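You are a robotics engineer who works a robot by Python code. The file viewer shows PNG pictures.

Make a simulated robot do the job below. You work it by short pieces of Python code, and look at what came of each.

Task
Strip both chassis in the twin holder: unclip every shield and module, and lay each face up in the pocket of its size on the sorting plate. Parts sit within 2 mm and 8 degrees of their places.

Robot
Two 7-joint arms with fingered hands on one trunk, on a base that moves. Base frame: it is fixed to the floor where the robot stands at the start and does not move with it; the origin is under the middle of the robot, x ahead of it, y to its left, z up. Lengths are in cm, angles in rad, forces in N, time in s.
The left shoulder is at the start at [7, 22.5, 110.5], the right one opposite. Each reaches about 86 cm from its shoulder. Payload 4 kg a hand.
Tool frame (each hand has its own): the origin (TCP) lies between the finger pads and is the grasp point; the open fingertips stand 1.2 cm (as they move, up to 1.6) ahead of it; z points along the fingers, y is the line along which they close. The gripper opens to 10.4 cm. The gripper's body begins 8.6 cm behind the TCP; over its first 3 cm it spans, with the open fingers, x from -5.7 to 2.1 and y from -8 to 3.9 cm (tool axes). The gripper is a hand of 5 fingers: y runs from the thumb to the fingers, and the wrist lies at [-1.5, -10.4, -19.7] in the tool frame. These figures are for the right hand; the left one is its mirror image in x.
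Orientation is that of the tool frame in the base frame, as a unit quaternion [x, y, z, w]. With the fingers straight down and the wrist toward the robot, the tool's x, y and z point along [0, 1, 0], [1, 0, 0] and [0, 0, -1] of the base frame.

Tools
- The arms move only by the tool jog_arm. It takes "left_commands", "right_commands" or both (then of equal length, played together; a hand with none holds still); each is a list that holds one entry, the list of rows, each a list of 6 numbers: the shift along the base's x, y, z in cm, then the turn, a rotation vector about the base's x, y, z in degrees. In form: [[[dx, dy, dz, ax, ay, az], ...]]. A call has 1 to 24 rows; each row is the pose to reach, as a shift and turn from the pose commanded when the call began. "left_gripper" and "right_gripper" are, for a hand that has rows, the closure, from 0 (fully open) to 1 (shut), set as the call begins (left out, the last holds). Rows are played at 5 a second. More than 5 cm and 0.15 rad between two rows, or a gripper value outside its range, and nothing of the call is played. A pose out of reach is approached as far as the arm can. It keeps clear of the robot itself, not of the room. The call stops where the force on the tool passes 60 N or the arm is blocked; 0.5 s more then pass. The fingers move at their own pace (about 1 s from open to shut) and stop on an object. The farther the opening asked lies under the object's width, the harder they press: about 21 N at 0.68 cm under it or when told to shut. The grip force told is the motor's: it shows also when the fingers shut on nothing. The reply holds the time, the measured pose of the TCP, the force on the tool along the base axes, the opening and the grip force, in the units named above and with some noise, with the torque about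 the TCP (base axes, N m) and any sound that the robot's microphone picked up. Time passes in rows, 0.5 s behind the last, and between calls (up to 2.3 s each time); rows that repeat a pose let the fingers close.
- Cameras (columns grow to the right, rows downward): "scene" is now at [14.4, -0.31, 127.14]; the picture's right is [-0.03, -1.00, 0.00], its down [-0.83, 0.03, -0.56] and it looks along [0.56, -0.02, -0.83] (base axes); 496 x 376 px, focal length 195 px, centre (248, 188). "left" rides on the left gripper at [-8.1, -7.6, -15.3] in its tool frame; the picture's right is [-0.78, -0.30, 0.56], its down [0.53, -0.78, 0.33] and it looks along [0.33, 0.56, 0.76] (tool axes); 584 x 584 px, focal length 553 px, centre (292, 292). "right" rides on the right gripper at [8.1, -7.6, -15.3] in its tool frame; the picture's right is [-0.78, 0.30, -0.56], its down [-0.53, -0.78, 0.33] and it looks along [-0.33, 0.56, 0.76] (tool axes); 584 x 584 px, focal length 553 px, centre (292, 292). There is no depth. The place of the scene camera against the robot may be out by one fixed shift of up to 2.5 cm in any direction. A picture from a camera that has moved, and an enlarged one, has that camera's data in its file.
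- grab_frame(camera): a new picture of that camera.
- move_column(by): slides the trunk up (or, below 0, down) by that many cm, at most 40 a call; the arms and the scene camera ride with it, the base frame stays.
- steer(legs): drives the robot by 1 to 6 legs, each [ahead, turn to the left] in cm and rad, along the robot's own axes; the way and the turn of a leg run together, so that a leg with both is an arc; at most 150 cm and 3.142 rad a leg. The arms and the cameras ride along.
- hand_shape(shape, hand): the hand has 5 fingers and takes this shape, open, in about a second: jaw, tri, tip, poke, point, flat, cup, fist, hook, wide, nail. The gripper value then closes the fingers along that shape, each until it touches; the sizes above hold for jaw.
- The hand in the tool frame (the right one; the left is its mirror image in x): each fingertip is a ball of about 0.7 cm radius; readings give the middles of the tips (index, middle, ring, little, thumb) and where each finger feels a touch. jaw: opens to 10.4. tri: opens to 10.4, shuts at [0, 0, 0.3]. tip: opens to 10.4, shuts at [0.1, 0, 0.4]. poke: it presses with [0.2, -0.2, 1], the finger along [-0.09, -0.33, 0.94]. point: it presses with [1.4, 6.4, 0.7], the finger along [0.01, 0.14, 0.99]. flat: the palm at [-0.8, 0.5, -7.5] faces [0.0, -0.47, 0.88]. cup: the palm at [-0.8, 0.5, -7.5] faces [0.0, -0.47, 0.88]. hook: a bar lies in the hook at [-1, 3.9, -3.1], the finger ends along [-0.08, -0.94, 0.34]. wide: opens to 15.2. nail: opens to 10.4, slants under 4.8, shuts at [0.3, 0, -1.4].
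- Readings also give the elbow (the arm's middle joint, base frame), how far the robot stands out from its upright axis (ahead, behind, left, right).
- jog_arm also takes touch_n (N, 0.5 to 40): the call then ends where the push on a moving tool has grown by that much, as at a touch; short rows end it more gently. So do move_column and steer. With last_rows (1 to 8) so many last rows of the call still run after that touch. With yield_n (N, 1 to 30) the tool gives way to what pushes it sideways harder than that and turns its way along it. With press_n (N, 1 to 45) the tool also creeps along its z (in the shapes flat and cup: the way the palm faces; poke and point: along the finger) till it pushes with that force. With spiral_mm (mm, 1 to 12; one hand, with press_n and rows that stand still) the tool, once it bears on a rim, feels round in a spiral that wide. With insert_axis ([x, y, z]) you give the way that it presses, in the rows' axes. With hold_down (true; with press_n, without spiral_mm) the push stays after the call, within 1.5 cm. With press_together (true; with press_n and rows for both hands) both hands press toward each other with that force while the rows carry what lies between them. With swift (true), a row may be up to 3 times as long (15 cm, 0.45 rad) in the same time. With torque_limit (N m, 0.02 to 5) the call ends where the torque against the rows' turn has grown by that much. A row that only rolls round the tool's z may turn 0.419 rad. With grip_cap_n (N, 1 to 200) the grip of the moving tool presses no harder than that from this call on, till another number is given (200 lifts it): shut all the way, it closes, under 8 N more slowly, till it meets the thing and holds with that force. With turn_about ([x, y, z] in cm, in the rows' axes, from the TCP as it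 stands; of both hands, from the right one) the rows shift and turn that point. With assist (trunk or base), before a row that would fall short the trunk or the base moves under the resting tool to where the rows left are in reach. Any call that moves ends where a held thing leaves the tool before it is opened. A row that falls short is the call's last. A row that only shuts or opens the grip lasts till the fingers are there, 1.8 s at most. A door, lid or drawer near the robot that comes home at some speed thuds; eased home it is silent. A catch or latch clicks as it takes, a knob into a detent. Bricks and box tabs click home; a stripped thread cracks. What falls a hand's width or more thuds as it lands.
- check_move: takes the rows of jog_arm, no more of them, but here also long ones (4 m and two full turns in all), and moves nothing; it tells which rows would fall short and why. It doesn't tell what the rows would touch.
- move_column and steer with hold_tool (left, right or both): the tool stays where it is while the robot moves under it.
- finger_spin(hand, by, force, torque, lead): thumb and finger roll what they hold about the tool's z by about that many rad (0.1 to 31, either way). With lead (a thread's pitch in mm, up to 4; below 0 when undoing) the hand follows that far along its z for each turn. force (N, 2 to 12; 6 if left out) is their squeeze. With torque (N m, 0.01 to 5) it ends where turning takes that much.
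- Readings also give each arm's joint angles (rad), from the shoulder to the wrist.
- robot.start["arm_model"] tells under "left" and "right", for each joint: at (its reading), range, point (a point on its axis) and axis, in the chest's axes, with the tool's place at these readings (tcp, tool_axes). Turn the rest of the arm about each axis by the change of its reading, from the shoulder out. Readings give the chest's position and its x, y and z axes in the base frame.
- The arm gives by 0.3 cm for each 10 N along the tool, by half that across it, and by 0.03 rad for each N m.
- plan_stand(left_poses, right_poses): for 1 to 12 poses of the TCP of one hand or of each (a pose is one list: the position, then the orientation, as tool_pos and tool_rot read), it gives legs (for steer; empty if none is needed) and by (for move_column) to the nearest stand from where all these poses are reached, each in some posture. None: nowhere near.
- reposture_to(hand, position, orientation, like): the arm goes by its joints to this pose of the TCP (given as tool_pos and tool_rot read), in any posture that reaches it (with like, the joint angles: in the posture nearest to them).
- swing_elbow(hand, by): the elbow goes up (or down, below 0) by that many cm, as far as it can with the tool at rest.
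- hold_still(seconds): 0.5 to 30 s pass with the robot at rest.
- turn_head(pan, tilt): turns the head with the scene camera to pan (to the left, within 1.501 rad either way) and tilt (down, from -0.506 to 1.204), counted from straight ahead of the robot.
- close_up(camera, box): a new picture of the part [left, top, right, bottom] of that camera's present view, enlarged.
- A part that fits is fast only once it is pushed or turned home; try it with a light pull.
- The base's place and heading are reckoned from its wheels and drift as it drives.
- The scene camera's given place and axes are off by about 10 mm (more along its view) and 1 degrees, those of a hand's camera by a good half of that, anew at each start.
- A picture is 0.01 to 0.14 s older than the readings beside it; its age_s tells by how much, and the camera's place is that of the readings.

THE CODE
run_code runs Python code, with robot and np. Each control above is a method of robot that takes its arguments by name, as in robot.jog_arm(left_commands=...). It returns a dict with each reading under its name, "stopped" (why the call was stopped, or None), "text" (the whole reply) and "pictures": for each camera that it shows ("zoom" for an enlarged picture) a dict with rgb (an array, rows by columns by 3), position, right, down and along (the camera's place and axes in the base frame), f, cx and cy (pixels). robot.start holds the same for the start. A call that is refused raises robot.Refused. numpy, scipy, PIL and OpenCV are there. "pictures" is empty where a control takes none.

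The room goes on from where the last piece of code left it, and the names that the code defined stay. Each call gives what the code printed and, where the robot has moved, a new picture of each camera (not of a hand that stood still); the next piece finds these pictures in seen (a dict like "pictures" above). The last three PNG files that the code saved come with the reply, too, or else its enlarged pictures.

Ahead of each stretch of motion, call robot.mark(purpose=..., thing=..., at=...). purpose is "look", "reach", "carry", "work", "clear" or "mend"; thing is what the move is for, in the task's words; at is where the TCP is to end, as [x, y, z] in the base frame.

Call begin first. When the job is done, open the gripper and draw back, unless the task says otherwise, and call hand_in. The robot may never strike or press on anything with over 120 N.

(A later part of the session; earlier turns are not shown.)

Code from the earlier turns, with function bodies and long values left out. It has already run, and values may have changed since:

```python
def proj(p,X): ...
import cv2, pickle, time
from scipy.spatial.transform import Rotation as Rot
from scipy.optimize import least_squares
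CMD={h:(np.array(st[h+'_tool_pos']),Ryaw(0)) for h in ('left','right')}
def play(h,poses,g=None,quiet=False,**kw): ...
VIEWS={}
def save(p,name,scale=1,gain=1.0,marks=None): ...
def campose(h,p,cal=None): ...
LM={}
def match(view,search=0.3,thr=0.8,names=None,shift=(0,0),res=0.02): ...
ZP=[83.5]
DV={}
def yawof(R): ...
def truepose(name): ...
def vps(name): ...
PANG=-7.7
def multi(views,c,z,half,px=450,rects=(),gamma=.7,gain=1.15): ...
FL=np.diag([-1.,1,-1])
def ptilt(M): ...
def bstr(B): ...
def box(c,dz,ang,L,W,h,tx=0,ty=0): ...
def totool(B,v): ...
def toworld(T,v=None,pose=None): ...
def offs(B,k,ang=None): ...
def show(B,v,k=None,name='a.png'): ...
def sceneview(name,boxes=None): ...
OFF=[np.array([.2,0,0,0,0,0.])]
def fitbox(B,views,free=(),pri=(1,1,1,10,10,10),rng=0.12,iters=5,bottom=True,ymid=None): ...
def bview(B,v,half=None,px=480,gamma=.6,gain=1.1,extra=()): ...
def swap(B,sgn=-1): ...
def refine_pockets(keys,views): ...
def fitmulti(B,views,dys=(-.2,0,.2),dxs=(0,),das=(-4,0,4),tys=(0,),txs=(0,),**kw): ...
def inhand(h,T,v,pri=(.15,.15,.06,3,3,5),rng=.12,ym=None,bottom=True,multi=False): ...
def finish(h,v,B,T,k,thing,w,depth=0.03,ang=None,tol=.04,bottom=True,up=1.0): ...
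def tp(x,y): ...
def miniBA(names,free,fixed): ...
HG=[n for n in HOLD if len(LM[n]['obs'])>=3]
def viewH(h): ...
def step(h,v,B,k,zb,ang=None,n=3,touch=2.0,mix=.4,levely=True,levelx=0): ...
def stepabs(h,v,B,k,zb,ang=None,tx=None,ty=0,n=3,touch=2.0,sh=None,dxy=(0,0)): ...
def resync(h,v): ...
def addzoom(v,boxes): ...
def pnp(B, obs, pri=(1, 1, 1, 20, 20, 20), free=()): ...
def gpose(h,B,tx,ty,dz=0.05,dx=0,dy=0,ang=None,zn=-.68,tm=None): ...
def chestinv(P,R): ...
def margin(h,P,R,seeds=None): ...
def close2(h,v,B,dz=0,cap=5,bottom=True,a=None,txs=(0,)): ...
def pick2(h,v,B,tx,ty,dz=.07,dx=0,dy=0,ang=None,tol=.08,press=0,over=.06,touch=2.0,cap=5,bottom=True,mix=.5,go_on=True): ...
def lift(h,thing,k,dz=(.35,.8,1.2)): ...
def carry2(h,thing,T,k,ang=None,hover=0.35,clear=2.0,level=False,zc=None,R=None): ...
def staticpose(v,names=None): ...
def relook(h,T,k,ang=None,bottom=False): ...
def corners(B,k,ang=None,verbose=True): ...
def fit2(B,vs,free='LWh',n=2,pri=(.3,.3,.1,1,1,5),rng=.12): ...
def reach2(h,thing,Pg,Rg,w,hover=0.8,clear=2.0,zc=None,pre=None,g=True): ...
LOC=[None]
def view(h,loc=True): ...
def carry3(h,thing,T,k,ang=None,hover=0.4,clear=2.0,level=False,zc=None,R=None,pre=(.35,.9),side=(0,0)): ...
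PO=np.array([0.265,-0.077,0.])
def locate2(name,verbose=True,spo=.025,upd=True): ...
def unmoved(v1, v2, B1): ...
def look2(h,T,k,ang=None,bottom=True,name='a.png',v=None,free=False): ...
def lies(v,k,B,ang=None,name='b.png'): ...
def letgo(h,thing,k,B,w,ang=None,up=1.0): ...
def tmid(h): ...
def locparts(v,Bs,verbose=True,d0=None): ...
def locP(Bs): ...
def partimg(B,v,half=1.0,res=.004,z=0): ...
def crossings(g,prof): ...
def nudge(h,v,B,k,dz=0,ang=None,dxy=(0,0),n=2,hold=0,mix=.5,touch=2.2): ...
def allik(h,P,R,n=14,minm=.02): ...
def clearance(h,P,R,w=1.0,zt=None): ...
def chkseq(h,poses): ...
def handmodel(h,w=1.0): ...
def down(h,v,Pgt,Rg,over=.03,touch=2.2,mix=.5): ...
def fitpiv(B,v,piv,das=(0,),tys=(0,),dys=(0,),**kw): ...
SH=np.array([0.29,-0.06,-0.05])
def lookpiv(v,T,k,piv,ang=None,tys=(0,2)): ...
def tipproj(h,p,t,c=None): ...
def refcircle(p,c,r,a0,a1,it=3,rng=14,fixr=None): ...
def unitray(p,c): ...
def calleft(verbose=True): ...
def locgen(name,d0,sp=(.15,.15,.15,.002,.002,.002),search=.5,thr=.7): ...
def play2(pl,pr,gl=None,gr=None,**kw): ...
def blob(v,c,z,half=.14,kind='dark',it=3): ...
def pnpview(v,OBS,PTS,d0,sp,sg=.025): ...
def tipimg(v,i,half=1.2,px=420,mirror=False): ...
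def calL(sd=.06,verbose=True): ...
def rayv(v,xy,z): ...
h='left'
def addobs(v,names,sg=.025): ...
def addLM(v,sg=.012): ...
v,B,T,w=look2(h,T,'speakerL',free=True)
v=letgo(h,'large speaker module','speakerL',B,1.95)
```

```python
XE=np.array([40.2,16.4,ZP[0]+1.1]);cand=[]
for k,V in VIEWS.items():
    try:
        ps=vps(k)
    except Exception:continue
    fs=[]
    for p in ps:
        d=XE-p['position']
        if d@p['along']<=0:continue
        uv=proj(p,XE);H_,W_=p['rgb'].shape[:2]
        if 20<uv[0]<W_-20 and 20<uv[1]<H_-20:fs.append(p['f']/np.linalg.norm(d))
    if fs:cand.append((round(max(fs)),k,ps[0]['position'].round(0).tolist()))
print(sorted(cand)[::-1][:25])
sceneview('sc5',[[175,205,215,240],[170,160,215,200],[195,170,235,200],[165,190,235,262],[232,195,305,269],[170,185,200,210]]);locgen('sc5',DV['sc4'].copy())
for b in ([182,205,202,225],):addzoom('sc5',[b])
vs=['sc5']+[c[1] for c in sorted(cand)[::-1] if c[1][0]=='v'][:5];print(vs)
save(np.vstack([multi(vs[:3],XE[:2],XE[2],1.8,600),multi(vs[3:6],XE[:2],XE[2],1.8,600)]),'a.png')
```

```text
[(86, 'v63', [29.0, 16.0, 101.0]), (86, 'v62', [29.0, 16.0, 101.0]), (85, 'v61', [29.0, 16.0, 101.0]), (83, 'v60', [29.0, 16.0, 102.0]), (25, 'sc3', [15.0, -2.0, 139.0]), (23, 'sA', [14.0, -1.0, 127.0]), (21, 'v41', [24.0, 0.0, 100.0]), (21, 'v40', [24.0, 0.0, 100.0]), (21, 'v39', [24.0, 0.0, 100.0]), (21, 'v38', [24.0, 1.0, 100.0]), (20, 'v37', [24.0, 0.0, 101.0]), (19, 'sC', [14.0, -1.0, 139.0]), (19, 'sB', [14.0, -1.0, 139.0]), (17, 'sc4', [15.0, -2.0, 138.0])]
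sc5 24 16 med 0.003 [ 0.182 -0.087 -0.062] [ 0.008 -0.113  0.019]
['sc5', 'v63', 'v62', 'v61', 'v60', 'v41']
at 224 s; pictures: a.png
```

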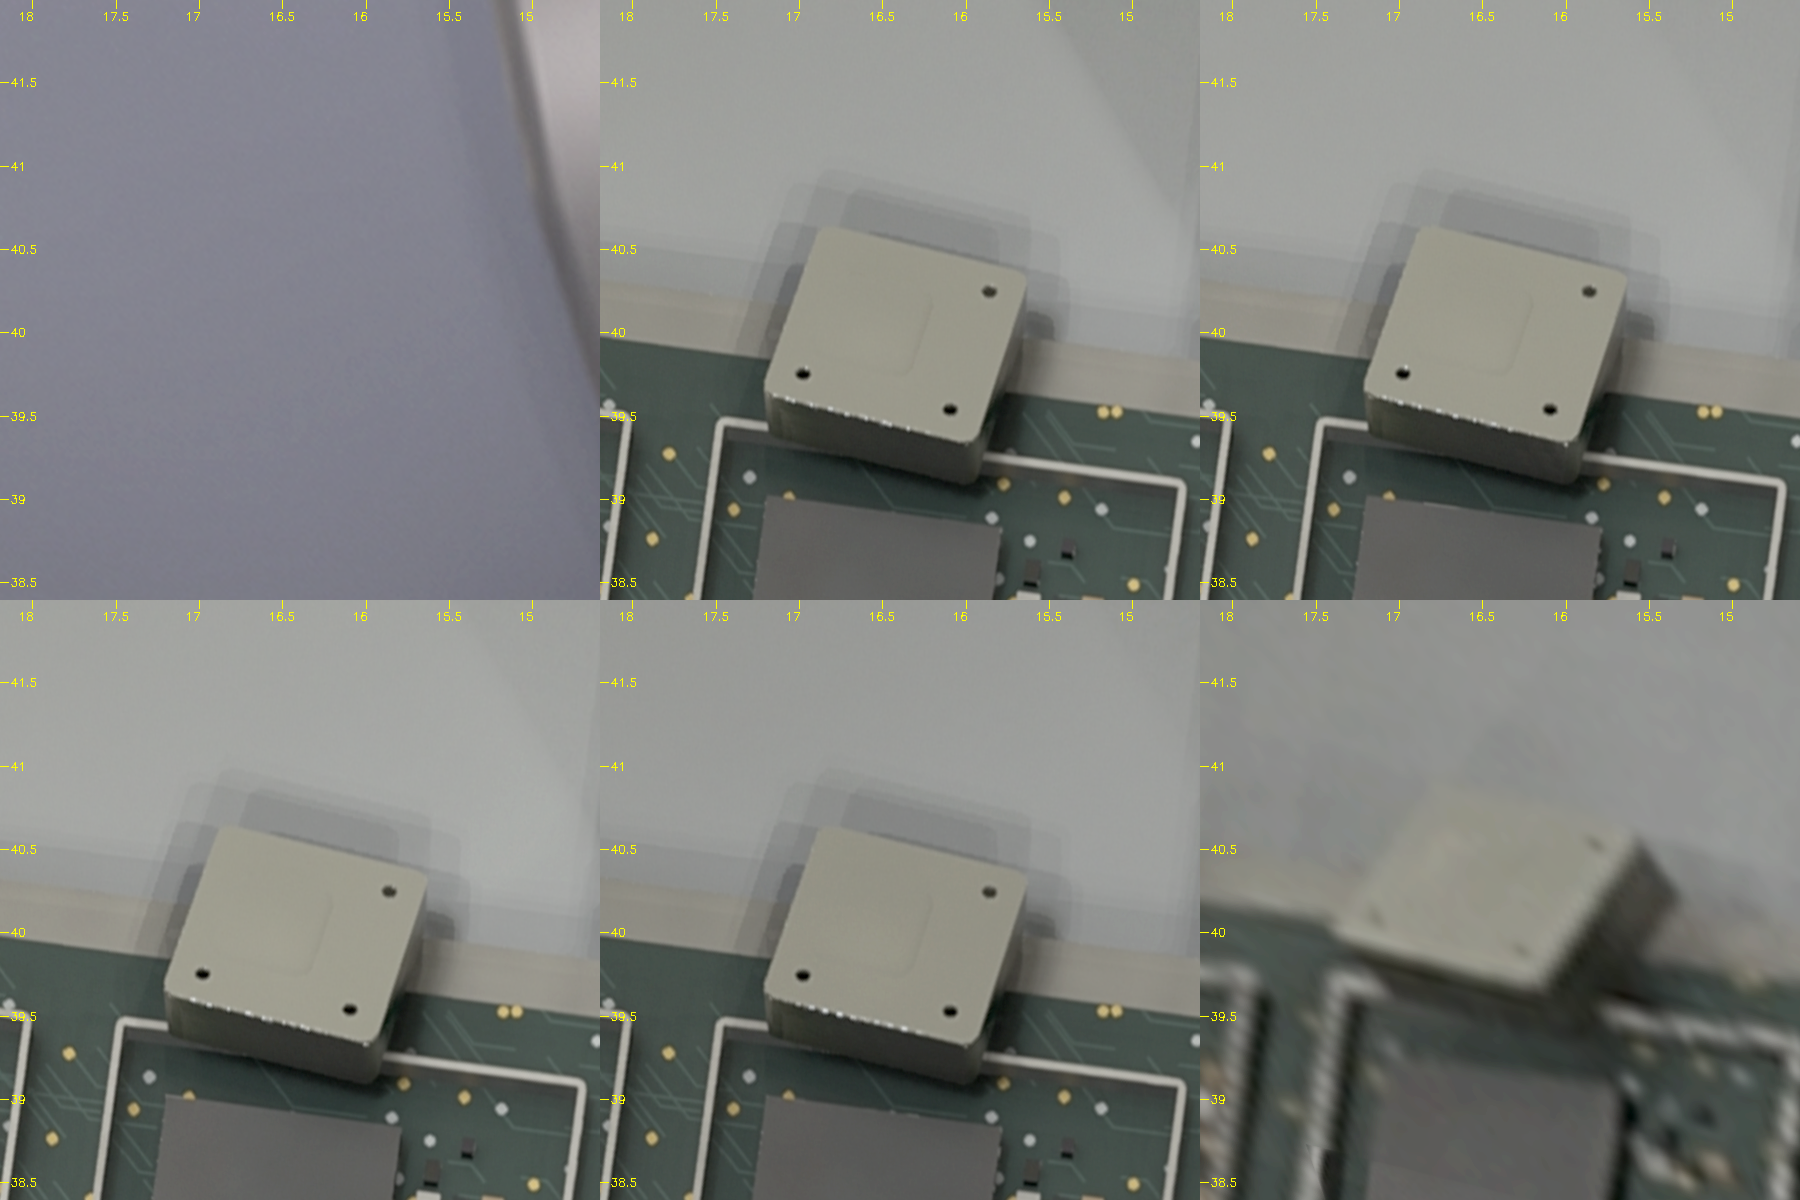

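```python
def locH(name,sp=(.3,.3,.12,.002,.002,.004),search=.5,thr=.7,d0=None):
    v=VIEWS[name];h=v['h'];o0,R0_=campose(h,v['ps'][0]);d0=DV[name].copy() if d0 is None else d0;DV[name]=d0.copy()
    for s_ in (search,0.15):
        al=list(match(name,s_,thr=thr,names=HG,shift=PO[:2]))
        if len(al)<3:print(name,'few',len(al));return
        X=np.array([LM[n]['X']+PO for n in al]);od=np.array([LM[n]['obs'][name] for n in al])
        def res(x):
            D=(X-o0-x[:3])@(Rot.from_rotvec(x[3:6]).as_matrix()@R0_);return D[:,:2]-od[:,:2]/od[:,2:]*D[:,2:]
        x=DV[name].copy();w=np.ones(len(al))
        for it in range(7):
            x=least_squares(lambda x:np.r_[(res(x)/.012*w[:,None]).ravel(),(x-d0)/np.array(sp)],x).x
            w=1/np.sqrt(1+((res(x)/.012)**2).sum(1)/6)
        DV[name]=x
    e=np.linalg.norm(res(x),axis=1)
    for n,ee in zip(al,e):
        if ee>.05:LM[n]['obs'].pop(name,None)
    msg=''
    if h!='scene':P,R=truepose(name);msg='P %s vs cmd %s %s'%(P,P-CMD[h][0],np.degrees(Rot.from_matrix(R@CMD[h][1].T).as_rotvec()).round(2))
    print(name,len(al),int((e<.05).sum()),'med %.3f'%np.median(e),x[:3],np.degrees(x[3:]),msg)
for k in ('v60','v62','v41','v37'):locH(k)
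BE=box((40.2,16.4),1.15,-14,1.3,1.3,.27,tx=-15)
best=None
for tx in (-10,-15,-20):
  for dz in (1.0,1.15,1.3):
    for dx in (0,.15,.3):
        try:f=fitbox(box((40.1+dx,16.35),dz,-14,1.3,1.3,.27,tx=tx),['v60','v62','sc3','v41'],pri=(.3,.3,.3,8,8,8),rng=.12)
        except Exception as e:continue
        if best is None or f['q']*f['n']>best['q']*best['n']:best=f
print(bstr(best));BE=fit2(best,['v60','v62','sc3','v41','sc4'],pri=(.3,.3,.3,8,8,8),rng=.05)
save(np.hstack([bview(BE,v_,px=470) for v_ in ('v62','sc3','v41','sc4')]),'a.png')
print([(n,(LM[n]['X']+PO-[0,0,ZP[0]]).round(2).tolist()) for n in HG if np.linalg.norm(LM[n]['X'][:2]-[40,16.4])<3])
```

```text
v60 52 51 med 0.002 [ 0.289 -0.051  0.126] [0.074 0.138 0.123] P [37.431  7.645 85.781] vs cmd [ -6.569  44.645 -10.219] [-0.02 -0.02 28.55]
v62 52 51 med 0.003 [ 0.394 -0.061  0.052] [0.092 0.093 0.047] P [37.389  7.538 84.867] vs cmd [ -6.611  44.538 -11.133] [ 0.03 -0.02 28.06]
v41 45 37 med 0.009 [0.211 0.006 0.004] [ 0.034  0.081 -0.017] P [35.662  1.562 84.102] vs cmd [ -8.338  38.562 -11.898] [-0.14  0.09 77.93]
v37 48 41 med 0.009 [ 0.257 -0.116  0.117] [-0.066 -0.009  0.038] P [35.704  1.639 84.852] vs cmd [ -8.296  38.639 -11.148] [-0.16  0.06 78.02]
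c [40.171 16.337 85.944] (top-plate 1.224) ang -14.48 tilt [-12.2  -0.6] L 1.300 W 1.300 h 0.270 q 0.94 n 415 sdz 0.006
c [40.18  16.338 85.932] (top-plate 1.212) ang -14.36 tilt [-13.4  -0.8] L 1.306 W 1.334 h 0.263 q 0.95 n 521 sdz 0.006
[('h31', [38.28, 15.62, 1.01]), ('h36', [39.02, 18.33, 1.03]), ('h59', [41.65, 13.92, 1.01]), ('h81', [38.82, 14.79, 1.06])]
at 224 s; pictures: a.png
```

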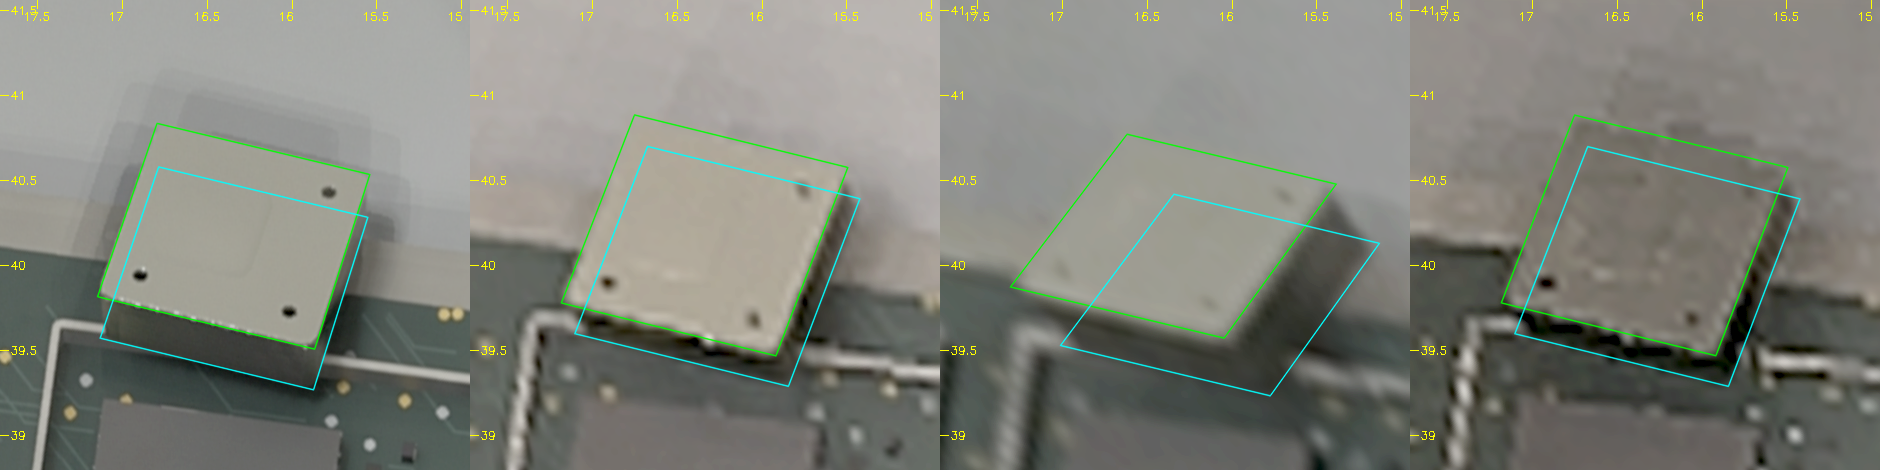

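```python
BE=dict(BE,L=1.3,W=1.3,h=.26);BE=fitbox(BE,['v60','v62','sc3','v41'],pri=(.3,.3,.3,8,8,8),rng=.04);BE2=swap(BE,-1);print(bstr(BE2))
Pg,Rg=gpose(h,BE2,0,-12.5,dz=.08,zn=-.7,tm=[0.05,-0.04]);print(Pg,yawof(Rg),margin(h,Pg,Rg),clearance(h,Pg,Rg,1.5,zt=ZP[0]+1.01))
SH[:]=[.3,-.17,.05]
r=reach2(h,'small square shield',Pg-SH,Rg,1.55,hover=.9,zc=ZP[0]+2.6)
LOC[0]=lambda n:(DV.__setitem__(n,OFF[0].copy()),locH(n,sp=(.15,.15,.08,.002,.002,.003)))
v=view(h);addLM(v);calL(verbose=False);P,R=truepose(v);print(P,P-CMD[h][0],np.degrees(Rot.from_matrix(R@CMD[h][1].T).as_rotvec()),DV[v])
B=fitbox(BE2,[v],pri=(.1,.1,.03,3,3,3),rng=.08);print(bstr(B));show(B,v)
```

```text
c [40.174 16.338 85.935] (top-plate 1.215) ang -104.42 tilt [  0.7 -12. ] L 1.300 W 1.300 h 0.260 q 0.92 n 415 sdz 0.006
[39.934 16.356 85.086] -104.41732476746338 (np.float64(0.79), array([ 1.02,  0.87, -1.4 ,  1.71,  1.88, -1.22, -1.1 ])) (np.float64(11.19), 20, np.float64(1.26), 4)
t 228.1 stop None P [39.37 16.43 86.05] cmd-err [-0.264 -0.096  0.114] rot-err [-0.18  0.02  0.1 ] F [0.6, 0.4, 0.3] w 1.51 gf 0.1 tips [-0.29, 1.52, -1.35] [-0.19, -1.64, -1.46] q [0.946, 0.881, -1.274, 1.749, 1.827, -1.281, -1.056]
   | left joints allow a turn about the tool's z of: [2.443, -3.316]
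v134 17 17 med 0.011 [ 0.455 -0.039  0.139] [ 0.048  0.062 -0.006] P [39.759 16.473 86.124] vs cmd [ 0.125 -0.053  0.188] [0.06 0.13 0.21]
cal [-0.083  0.974 -0.493] [0.369 0.089 0.195] bias [ 0.148 -0.001  0.003] sd [0.03  0.032 0.045 0.001 0.001 0.001 0.034 0.03  0.036] tip res [-0.1  1.2 -0.   0.2 -1.1  0.1  1.1 -0.1 -0.1 -1.2  0.7 -0.1]
[39.757 16.422 86.062] [ 0.123 -0.104  0.126] [-0.013  0.077  0.223] [ 0.436 -0.069  0.064 -0.     0.     0.   ]
c [40.172 16.329 85.941] (top-plate 1.221) ang -104.40 tilt [  1.2 -12. ] L 1.300 W 1.300 h 0.260 q 0.97 n 66 sdz 0.029
at 228 s; pictures: scene, left, a.png
```

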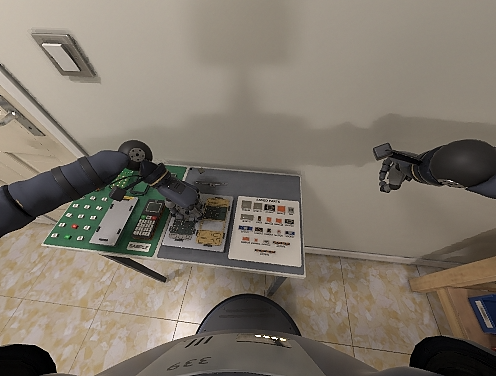

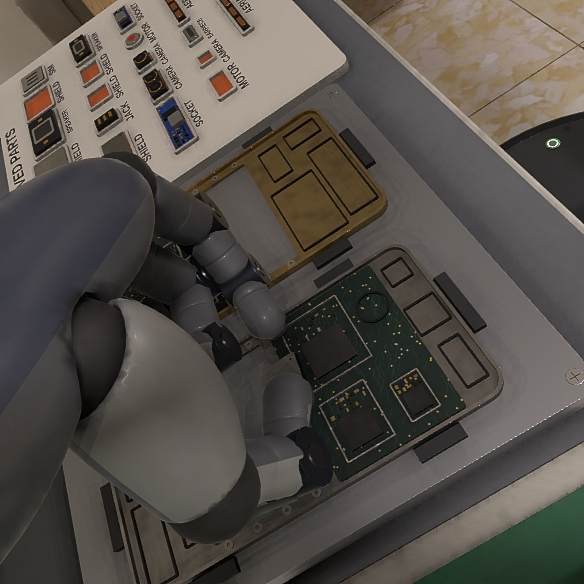

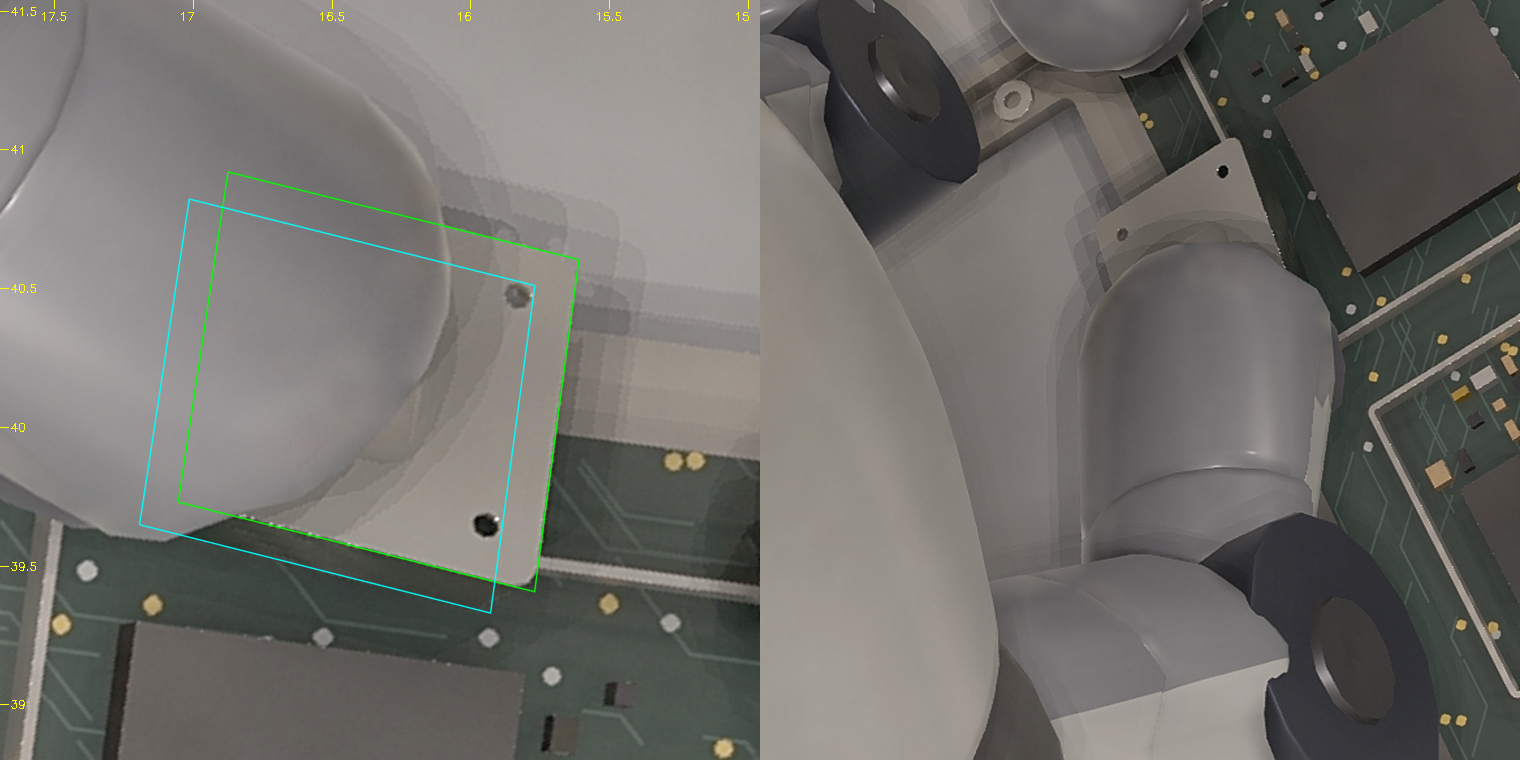

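```python
SH[:]=[.2,-.15,.11]
Pg,Rg=gpose(h,BE2,0,-12.3,dz=.08,zn=-.7,tm=[0.08,-0.06])
v,r=down(h,v,Pg,Rg,over=0)
B=fitbox(BE2,[v],pri=(.1,.1,.03,3,3,3),rng=.08);print(bstr(B));print(totool(B,v)['c']);show(B,v)
```

```text
t 229.3 stop None P [39.56 16.49 85.1 ] cmd-err [-0.181  0.019  0.126] rot-err [-0.02  0.2   0.09] F [-0.6, 0.0, -0.2] w 1.51 gf 0.1 tips [-0.29, 1.52, -1.35] [-0.19, -1.64, -1.46] q [0.934, 0.867, -1.278, 1.723, 1.82, -1.274, -1.073]
   | left joints allow a turn about the tool's z of: [2.443, -3.316]
v135 18 18 med 0.011 [ 0.453 -0.242  0.128] [0.032 0.119 0.089] P [40.01  16.415 85.13 ] vs cmd [ 0.269 -0.056  0.156] [0.09 0.25 0.23]
vs goal [0.108 0.071 0.038]
c [40.181 16.329 85.94 ] (top-plate 1.220) ang -104.50 tilt [  1.1 -11.7] L 1.300 W 1.300 h 0.260 q 0.96 n 85 sdz 0.028
[ 0.006  0.041 -0.832]
at 229 s; pictures: scene, left, a.png
```

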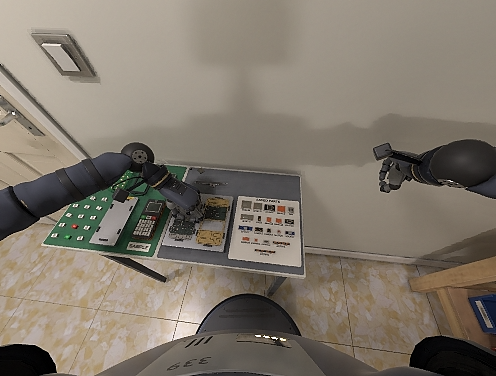

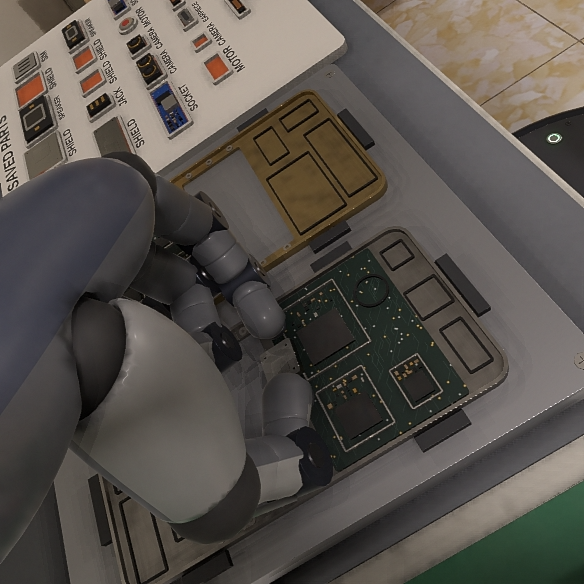

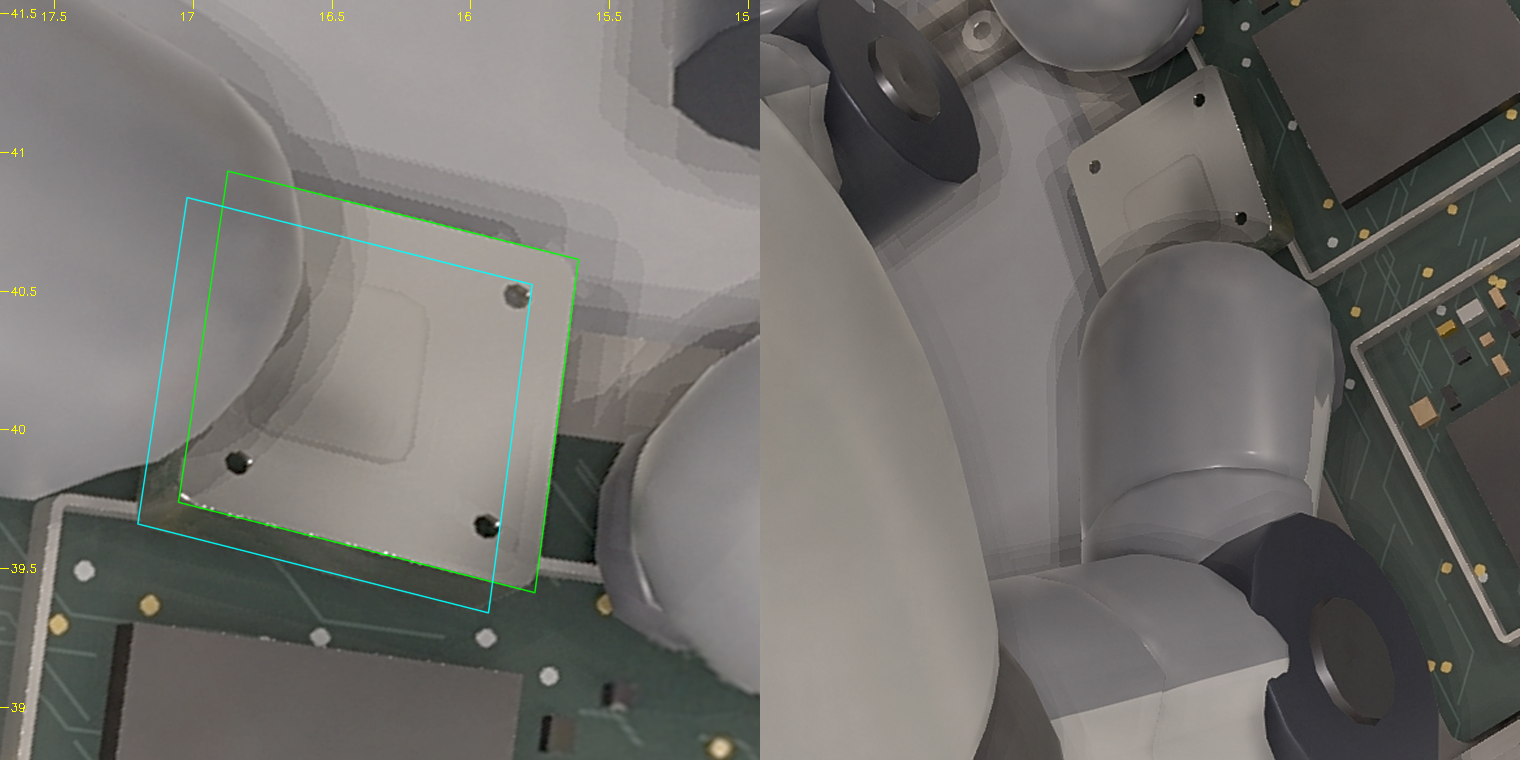

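```python
addLM(v);calL(verbose=False);B=fitbox(BE2,[v],pri=(.1,.1,.02,3,3,3),rng=.05);print(totool(B,v)['c'],DV[v])
P,R=CMD[h];play(h,[(P,R)]*4,g=1.0,grip_cap_n=5)
v=view(h);addLM(v);calL(verbose=False)
B=fitmulti(B,[v],pri=(.3,.3,.03,4,4,5),rng=.07,dys=(-.15,0,.15));print(bstr(B));T=totool(B,v);print(T['c']);show(B,v)
```

```text
cal [-0.098  0.975 -0.471] [0.378 0.104 0.176] bias [ 0.136 -0.022  0.026] sd [0.029 0.03  0.042 0.001 0.001 0.001 0.03  0.028 0.036] tip res [ 0.1  1.2  0.2  0.2 -1.   0.1  1.2 -0.1  0.  -1.2  0.8 -0. ]
[ 0.016  0.051 -0.828] [ 0.417 -0.206  0.113 -0.001  0.     0.002]
t 230.9 stop None P [39.56 16.49 85.12] cmd-err [-0.181  0.019  0.146] rot-err [-0.   0.2  0.2] F [0.5, 0.3, 0.8] w 0.86 gf 4.7 tips [-0.4, 0.89, -1.4] [-0.29, -1.36, -1.44] q [0.934, 0.867, -1.278, 1.723, 1.82, -1.274, -1.073]
   | left_mean force: [0.0, -0.07, 0.15]
   | left_touch: [[0.16, 0.4, -0.87], -, -, -, [0.13, -0.91, -0.81]]
   | right_mean force: [-0.11, 0.09, 0.09]
   | left joints allow a turn about the tool's z of: [2.443, -3.316]
v136 18 18 med 0.012 [ 0.442 -0.224  0.141] [0.044 0.099 0.076] P [40.008 16.44  85.159] vs cmd [ 0.267 -0.031  0.185] [0.12 0.23 0.24]
cal [-0.11   0.976 -0.458] [0.382 0.118 0.161] bias [ 0.129 -0.037  0.043] sd [0.028 0.028 0.04  0.001 0.001 0.001 0.027 0.026 0.036] tip res [ 0.3  1.1  0.3  0.2 -0.9  0.1  1.2 -0.1  0.1 -1.2  0.9  0. ]
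c [40.163 16.365 85.947] (top-plate 1.227) ang -104.42 tilt [  1.7 -11.4] L 1.300 W 1.300 h 0.260 q 0.98 n 55 sdz 0.029
[ 0.001  0.036 -0.811]
at 231 s; pictures: scene, left, a.png
```

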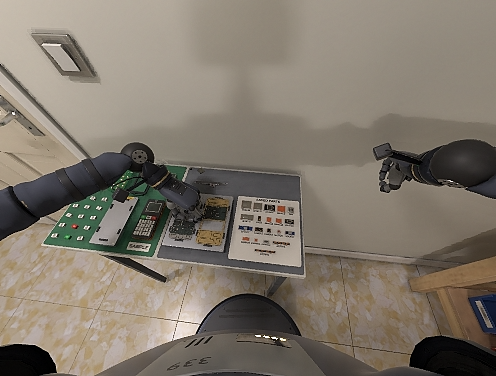

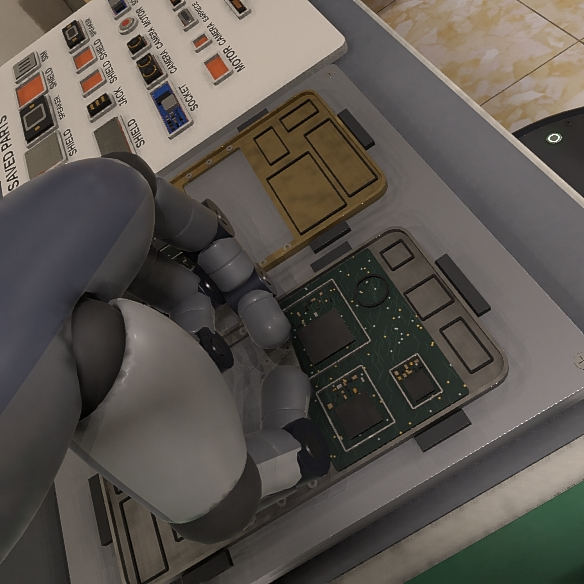

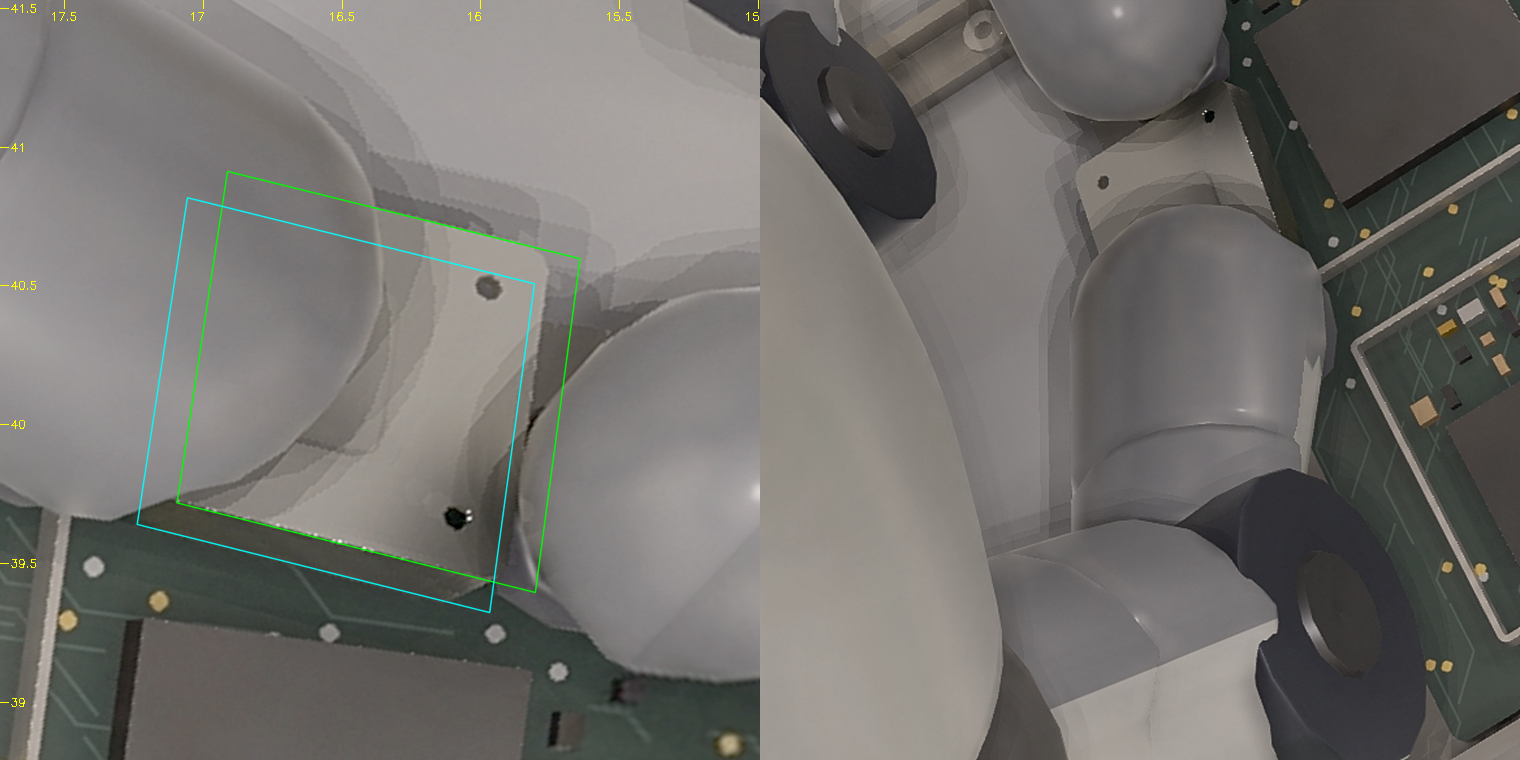

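```python
def dotpos(B,v,guess,half=.11):
    out=[]
    for gx,gy in guess:
        for it in range(3):
            C=dict(B,c=B['c']+B['M']@np.array([gx,gy,0]));g,im=partimg(C,v,half,.004);a=-cv2.GaussianBlur(im.astype(float).mean(2),(0,0),1.5)
            bg=np.median(np.r_[a[0],a[-1],a[:,0],a[:,-1]]);w=(a-bg>.5*(a.max()-bg))*1.;gx+=(w*g[None,:]).sum()/w.sum();gy+=(w*g[::-1,None]).sum()/w.sum()
        out.append((round(gx,3),round(gy,3),round(2*np.sqrt(w.sum()/np.pi)*.004,3)))
    return out
for vv in ('v135','v62','v60'):
    Bq=fitbox(BE2,[vv],pri=(.1,.1,.01,1,1,3),rng=.05);print(vv,dotpos(Bq,vv,[(.45,.45),(-.45,.45),(.45,-.45)]))
```

```text
v135 [(np.float64(0.451), np.float64(0.447), np.float64(0.086)), (np.float64(-0.448), np.float64(0.446), np.float64(0.09)), (np.float64(0.449), np.float64(-0.467), np.float64(0.083))]
v62 [(np.float64(0.433), np.float64(0.442), np.float64(0.076)), (np.float64(-0.457), np.float64(0.453), np.float64(0.078)), (np.float64(0.44), np.float64(-0.456), np.float64(0.076))]
v60 [(np.float64(0.433), np.float64(0.442), np.float64(0.078)), (np.float64(-0.457), np.float64(0.455), np.float64(0.08)), (np.float64(0.438), np.float64(-0.458), np.float64(0.078))]
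at 231 s; pictures: none, as the robot has not moved
```

```python
DOT=lambda xy:[(x,y,.085,.085,0) for x,y in xy]
BE2['feat']=DOT([(.45,.45),(-.45,.45),(.45,-.45)]);BE2['featvec']=(-.58,-.58,-.58)
B=fitmulti(dict(BE2,c=BE2['c']+[.02,.15,0]),[v],pri=(.2,.2,.02,3,3,5),rng=.05,dys=(-.05,0,.05),das=(-2,0,2));print(bstr(B));T=totool(B,v);print(T['c'],ptilt(FL@T['M']));show(B,v,name='b.png')
print(dotpos(B,v,[(.45,.45),(-.45,.45)]))
if B['q']>.85 and abs(T['c'][1]+.17)<.12:
    SH[:]=[.25,-.15,.15]
    r=carry3(h,'small square shield',T,'shieldE',ang=PANG-90,hover=.45,clear=2.6)
    LOC[0]=lambda n:locate2(n,upd=False)
    v=view(h);B,T2=inhand(h,T,v,multi=True,rng=.06);offs(B,'shieldE',PANG-90);show(B,v,'shieldE')
```

```text
c [40.192 16.473 85.94 ] (top-plate 1.220) ang -104.41 tilt [  2.3 -11.5] L 1.300 W 1.300 h 0.260 q 1.00 n 90 sdz 0.020
[ 0.004 -0.076 -0.803] [2.2 0.9]
[(np.float64(0.449), np.float64(0.465), np.float64(0.082)), (np.float64(-0.452), np.float64(0.45), np.float64(0.09))]
t 234.0 stop None P [39.71 -7.83 84.55] cmd-err [-0.01  -0.168 -0.096] rot-err [-0.11  0.12 -0.02] F [0.0, -0.4, -0.5] w 0.86 gf 4.8 tips [-0.4, 0.89, -1.4] [-0.29, -1.36, -1.44] q [0.979, 0.354, -1.422, 1.733, 1.276, -0.988, -0.438]
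   | left_touch: [[0.13, 0.55, -0.8], -, -, -, [0.1, -0.81, -0.76]]
   | left joints allow a turn about the tool's z of: [2.793, -2.094]
v137 n 25 0 med 0.0011 P [39.947 -7.935 84.583] yaw -96.92 vs cmd [ 0.227 -0.274 -0.063] [-0.07  0.1   0.05] dv [ 0.22  -0.066  0.047] po [ 0.265 -0.077]
held: c [39.944 -7.808 85.437] (top-plate 0.717) ang -98.57 tilt [4.4 0.2] L 1.300 W 1.300 h 0.260 q 1.00 n 93 sdz 0.053
   in tool: top [-0.02  -0.125 -0.853] bottom z -0.594 tips mid [-0.345 -0.235 -1.42 ]
   off pocket [-0.045 -0.08 ] turn -0.87 bottom over rim 0.287
at 234 s; pictures: scene, left, b.png, a.png
```

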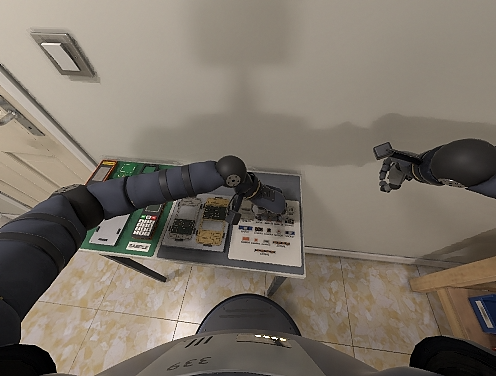

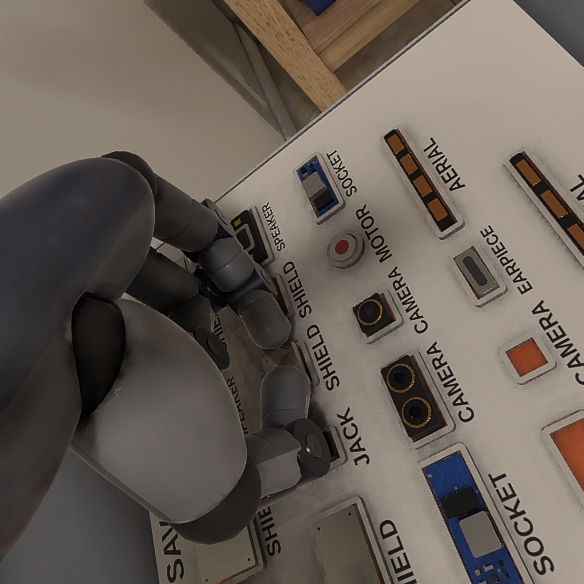

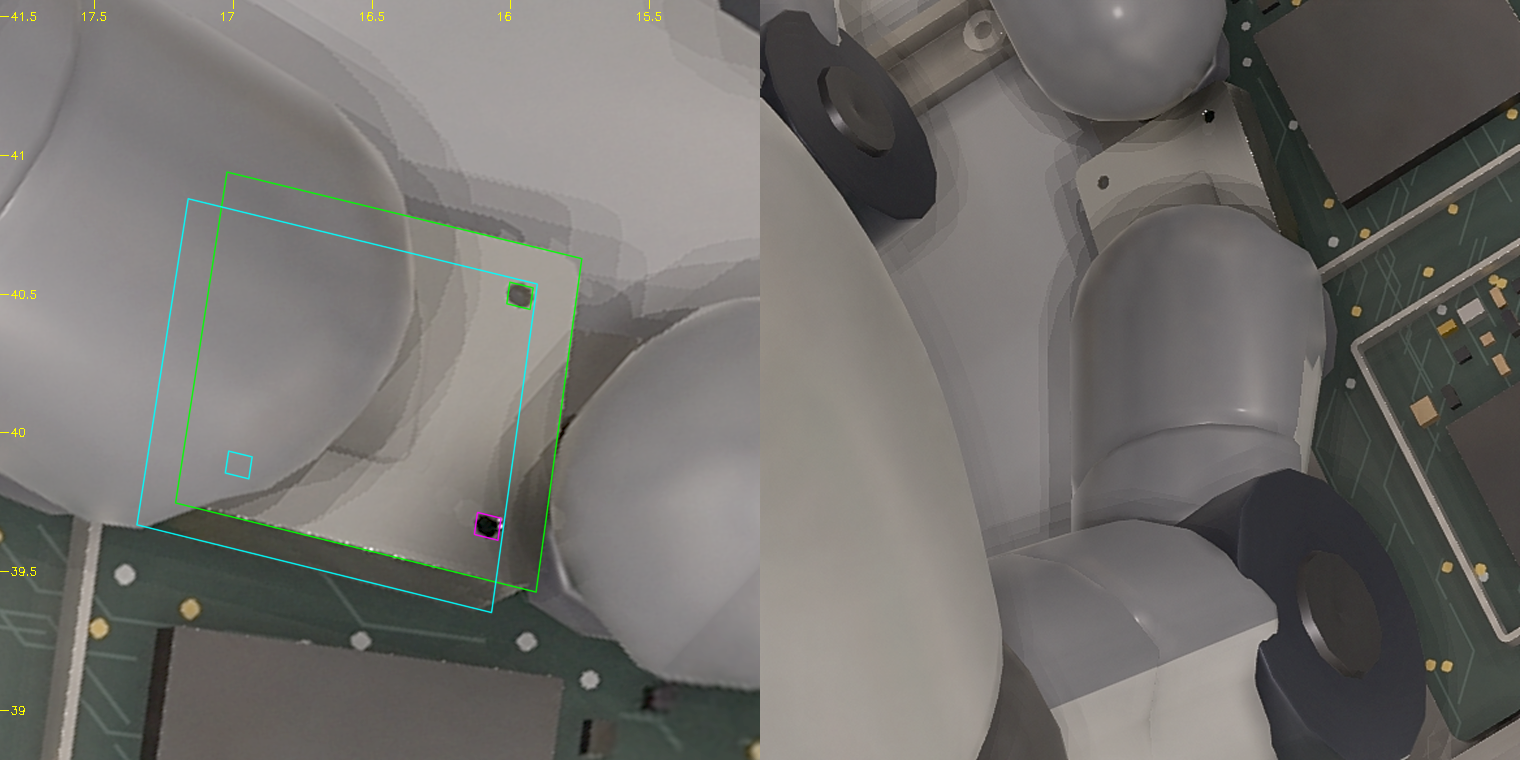

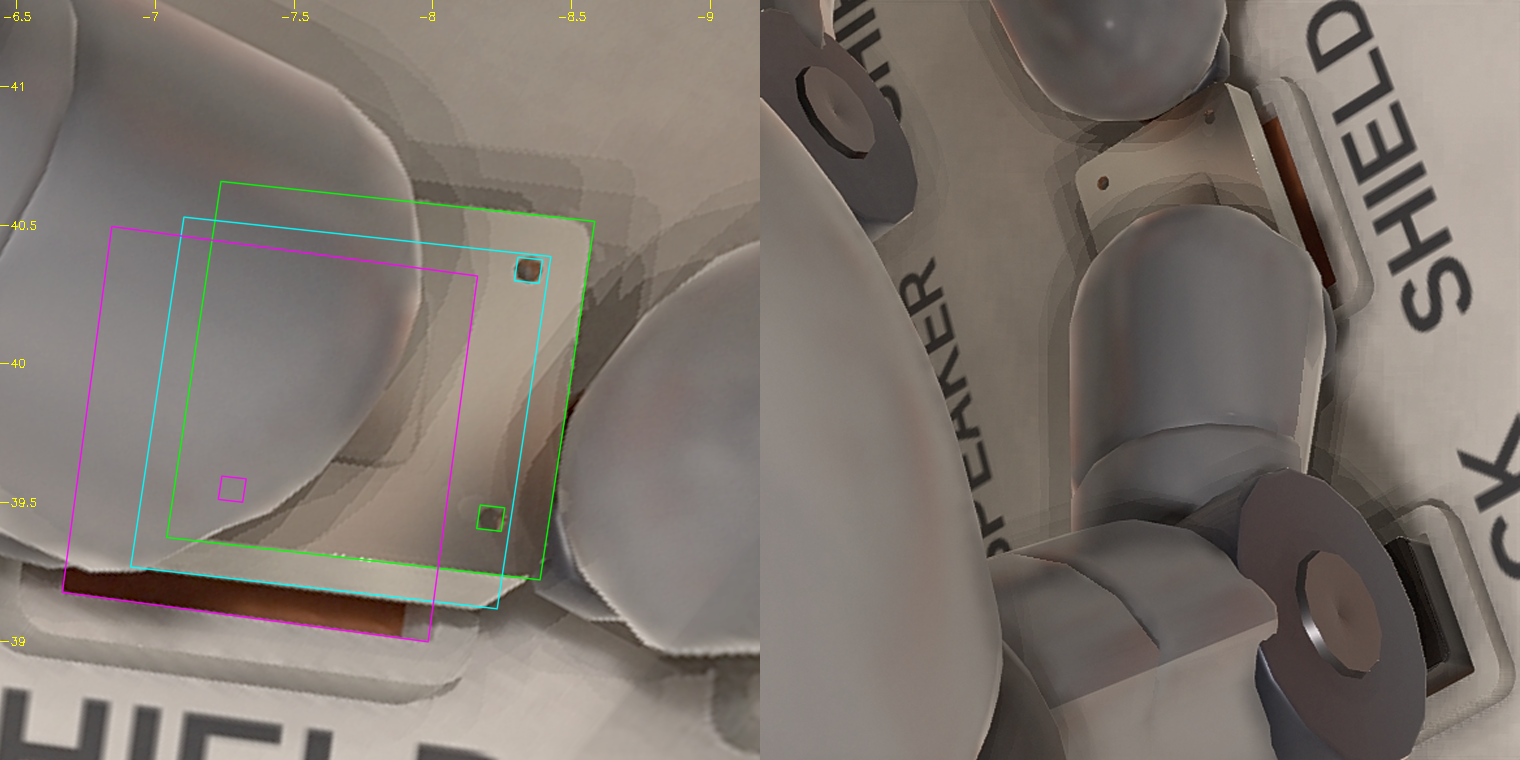

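```python
A2=PANG-90
addLM(v);calL(verbose=False);locate2(v,upd=False)
refine_pockets(['camS','motor'],[v]+['v133','v131'][:0])
B=fitbox(toworld(T,v),[v],pri=(.1,.1,.02,1,2,3),rng=.04);T=totool(B,v);print(bstr(B),T['c'])
SH[:]=[.22,-.24,-.02]
nudge(h,v,B,'shieldE',dz=-.17,ang=A2,n=2,hold=1,mix=.8)
v,B,T,w=look2(h,T,'shieldE',A2);print(dotpos(B,v,[(.45,.45),(-.45,.45)]))
```

```text
cal [-0.103  0.961 -0.47 ] [0.362 0.114 0.17 ] bias [ 0.122 -0.024  0.035] sd [0.026 0.026 0.037 0.001 0.001 0.001 0.026 0.024 0.034] tip res [ 0.2  1.4  0.2  0.4 -0.9  0.3  1.2 -0.   0.  -1.   0.8  0.1]
v137 n 25 0 med 0.0011 P [39.959 -7.939 84.574] yaw -96.93 vs cmd [ 0.239 -0.277 -0.073] [-0.09  0.12  0.05] dv [ 0.237 -0.065  0.036] po [ 0.265 -0.077]
camS none
motor none
c [39.969 -7.854 85.382] (top-plate 0.662) ang -98.08 tilt [2.5 0.9] L 1.300 W 1.300 h 0.260 q 0.85 n 92 sdz 0.020 [-0.002 -0.085 -0.809]
   off pocket [-0.015 -0.118] turn -0.38 bottom over rim 0.233
t 234.8 stop None P [39.75 -7.59 84.58] cmd-err [ 0.011 -0.039  0.104] rot-err [-0.12 -0.11  0.06] F [-0.3, 0.4, -0.5] w 0.86 gf 5.2 tips [-0.4, 0.89, -1.4] [-0.29, -1.36, -1.44] q [0.977, 0.361, -1.421, 1.74, 1.269, -0.986, -0.428]
   | left_touch: [[0.09, 0.56, -0.82], -, -, -, [0.12, -0.84, -0.81]]
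   | left joints allow a turn about the tool's z of: [2.793, -2.094]
v138 n 25 0 med 0.0011 P [39.974 -7.758 84.567] yaw -96.41 vs cmd [ 0.234 -0.207  0.091] [-0.1   0.12  0.18] dv [ 0.355 -0.054 -0.094] po [ 0.265 -0.077]
c [39.982 -7.672 85.376] (top-plate 0.656) ang -97.55 tilt [2.6 0.9] L 1.300 W 1.300 h 0.260 q 1.00 n 92 sdz 0.005
   off pocket [-0.001  0.063] turn 0.15 bottom over rim 0.226
   corners (-1+1) 0.048 0.106 z0.266 | (-1-1) 0.052 -0.024 z0.208 | (+1+1) 0.032 0.101 z0.245 | (+1-1) 0.029 -0.020 z0.186 worst -0.024
   in tool [-0.002 -0.085 -0.809]
[(np.float64(0.444), np.float64(0.578), np.float64(0.135)), (np.float64(-0.452), np.float64(0.449), np.float64(0.09))]
at 235 s; pictures: scene, a.png
```

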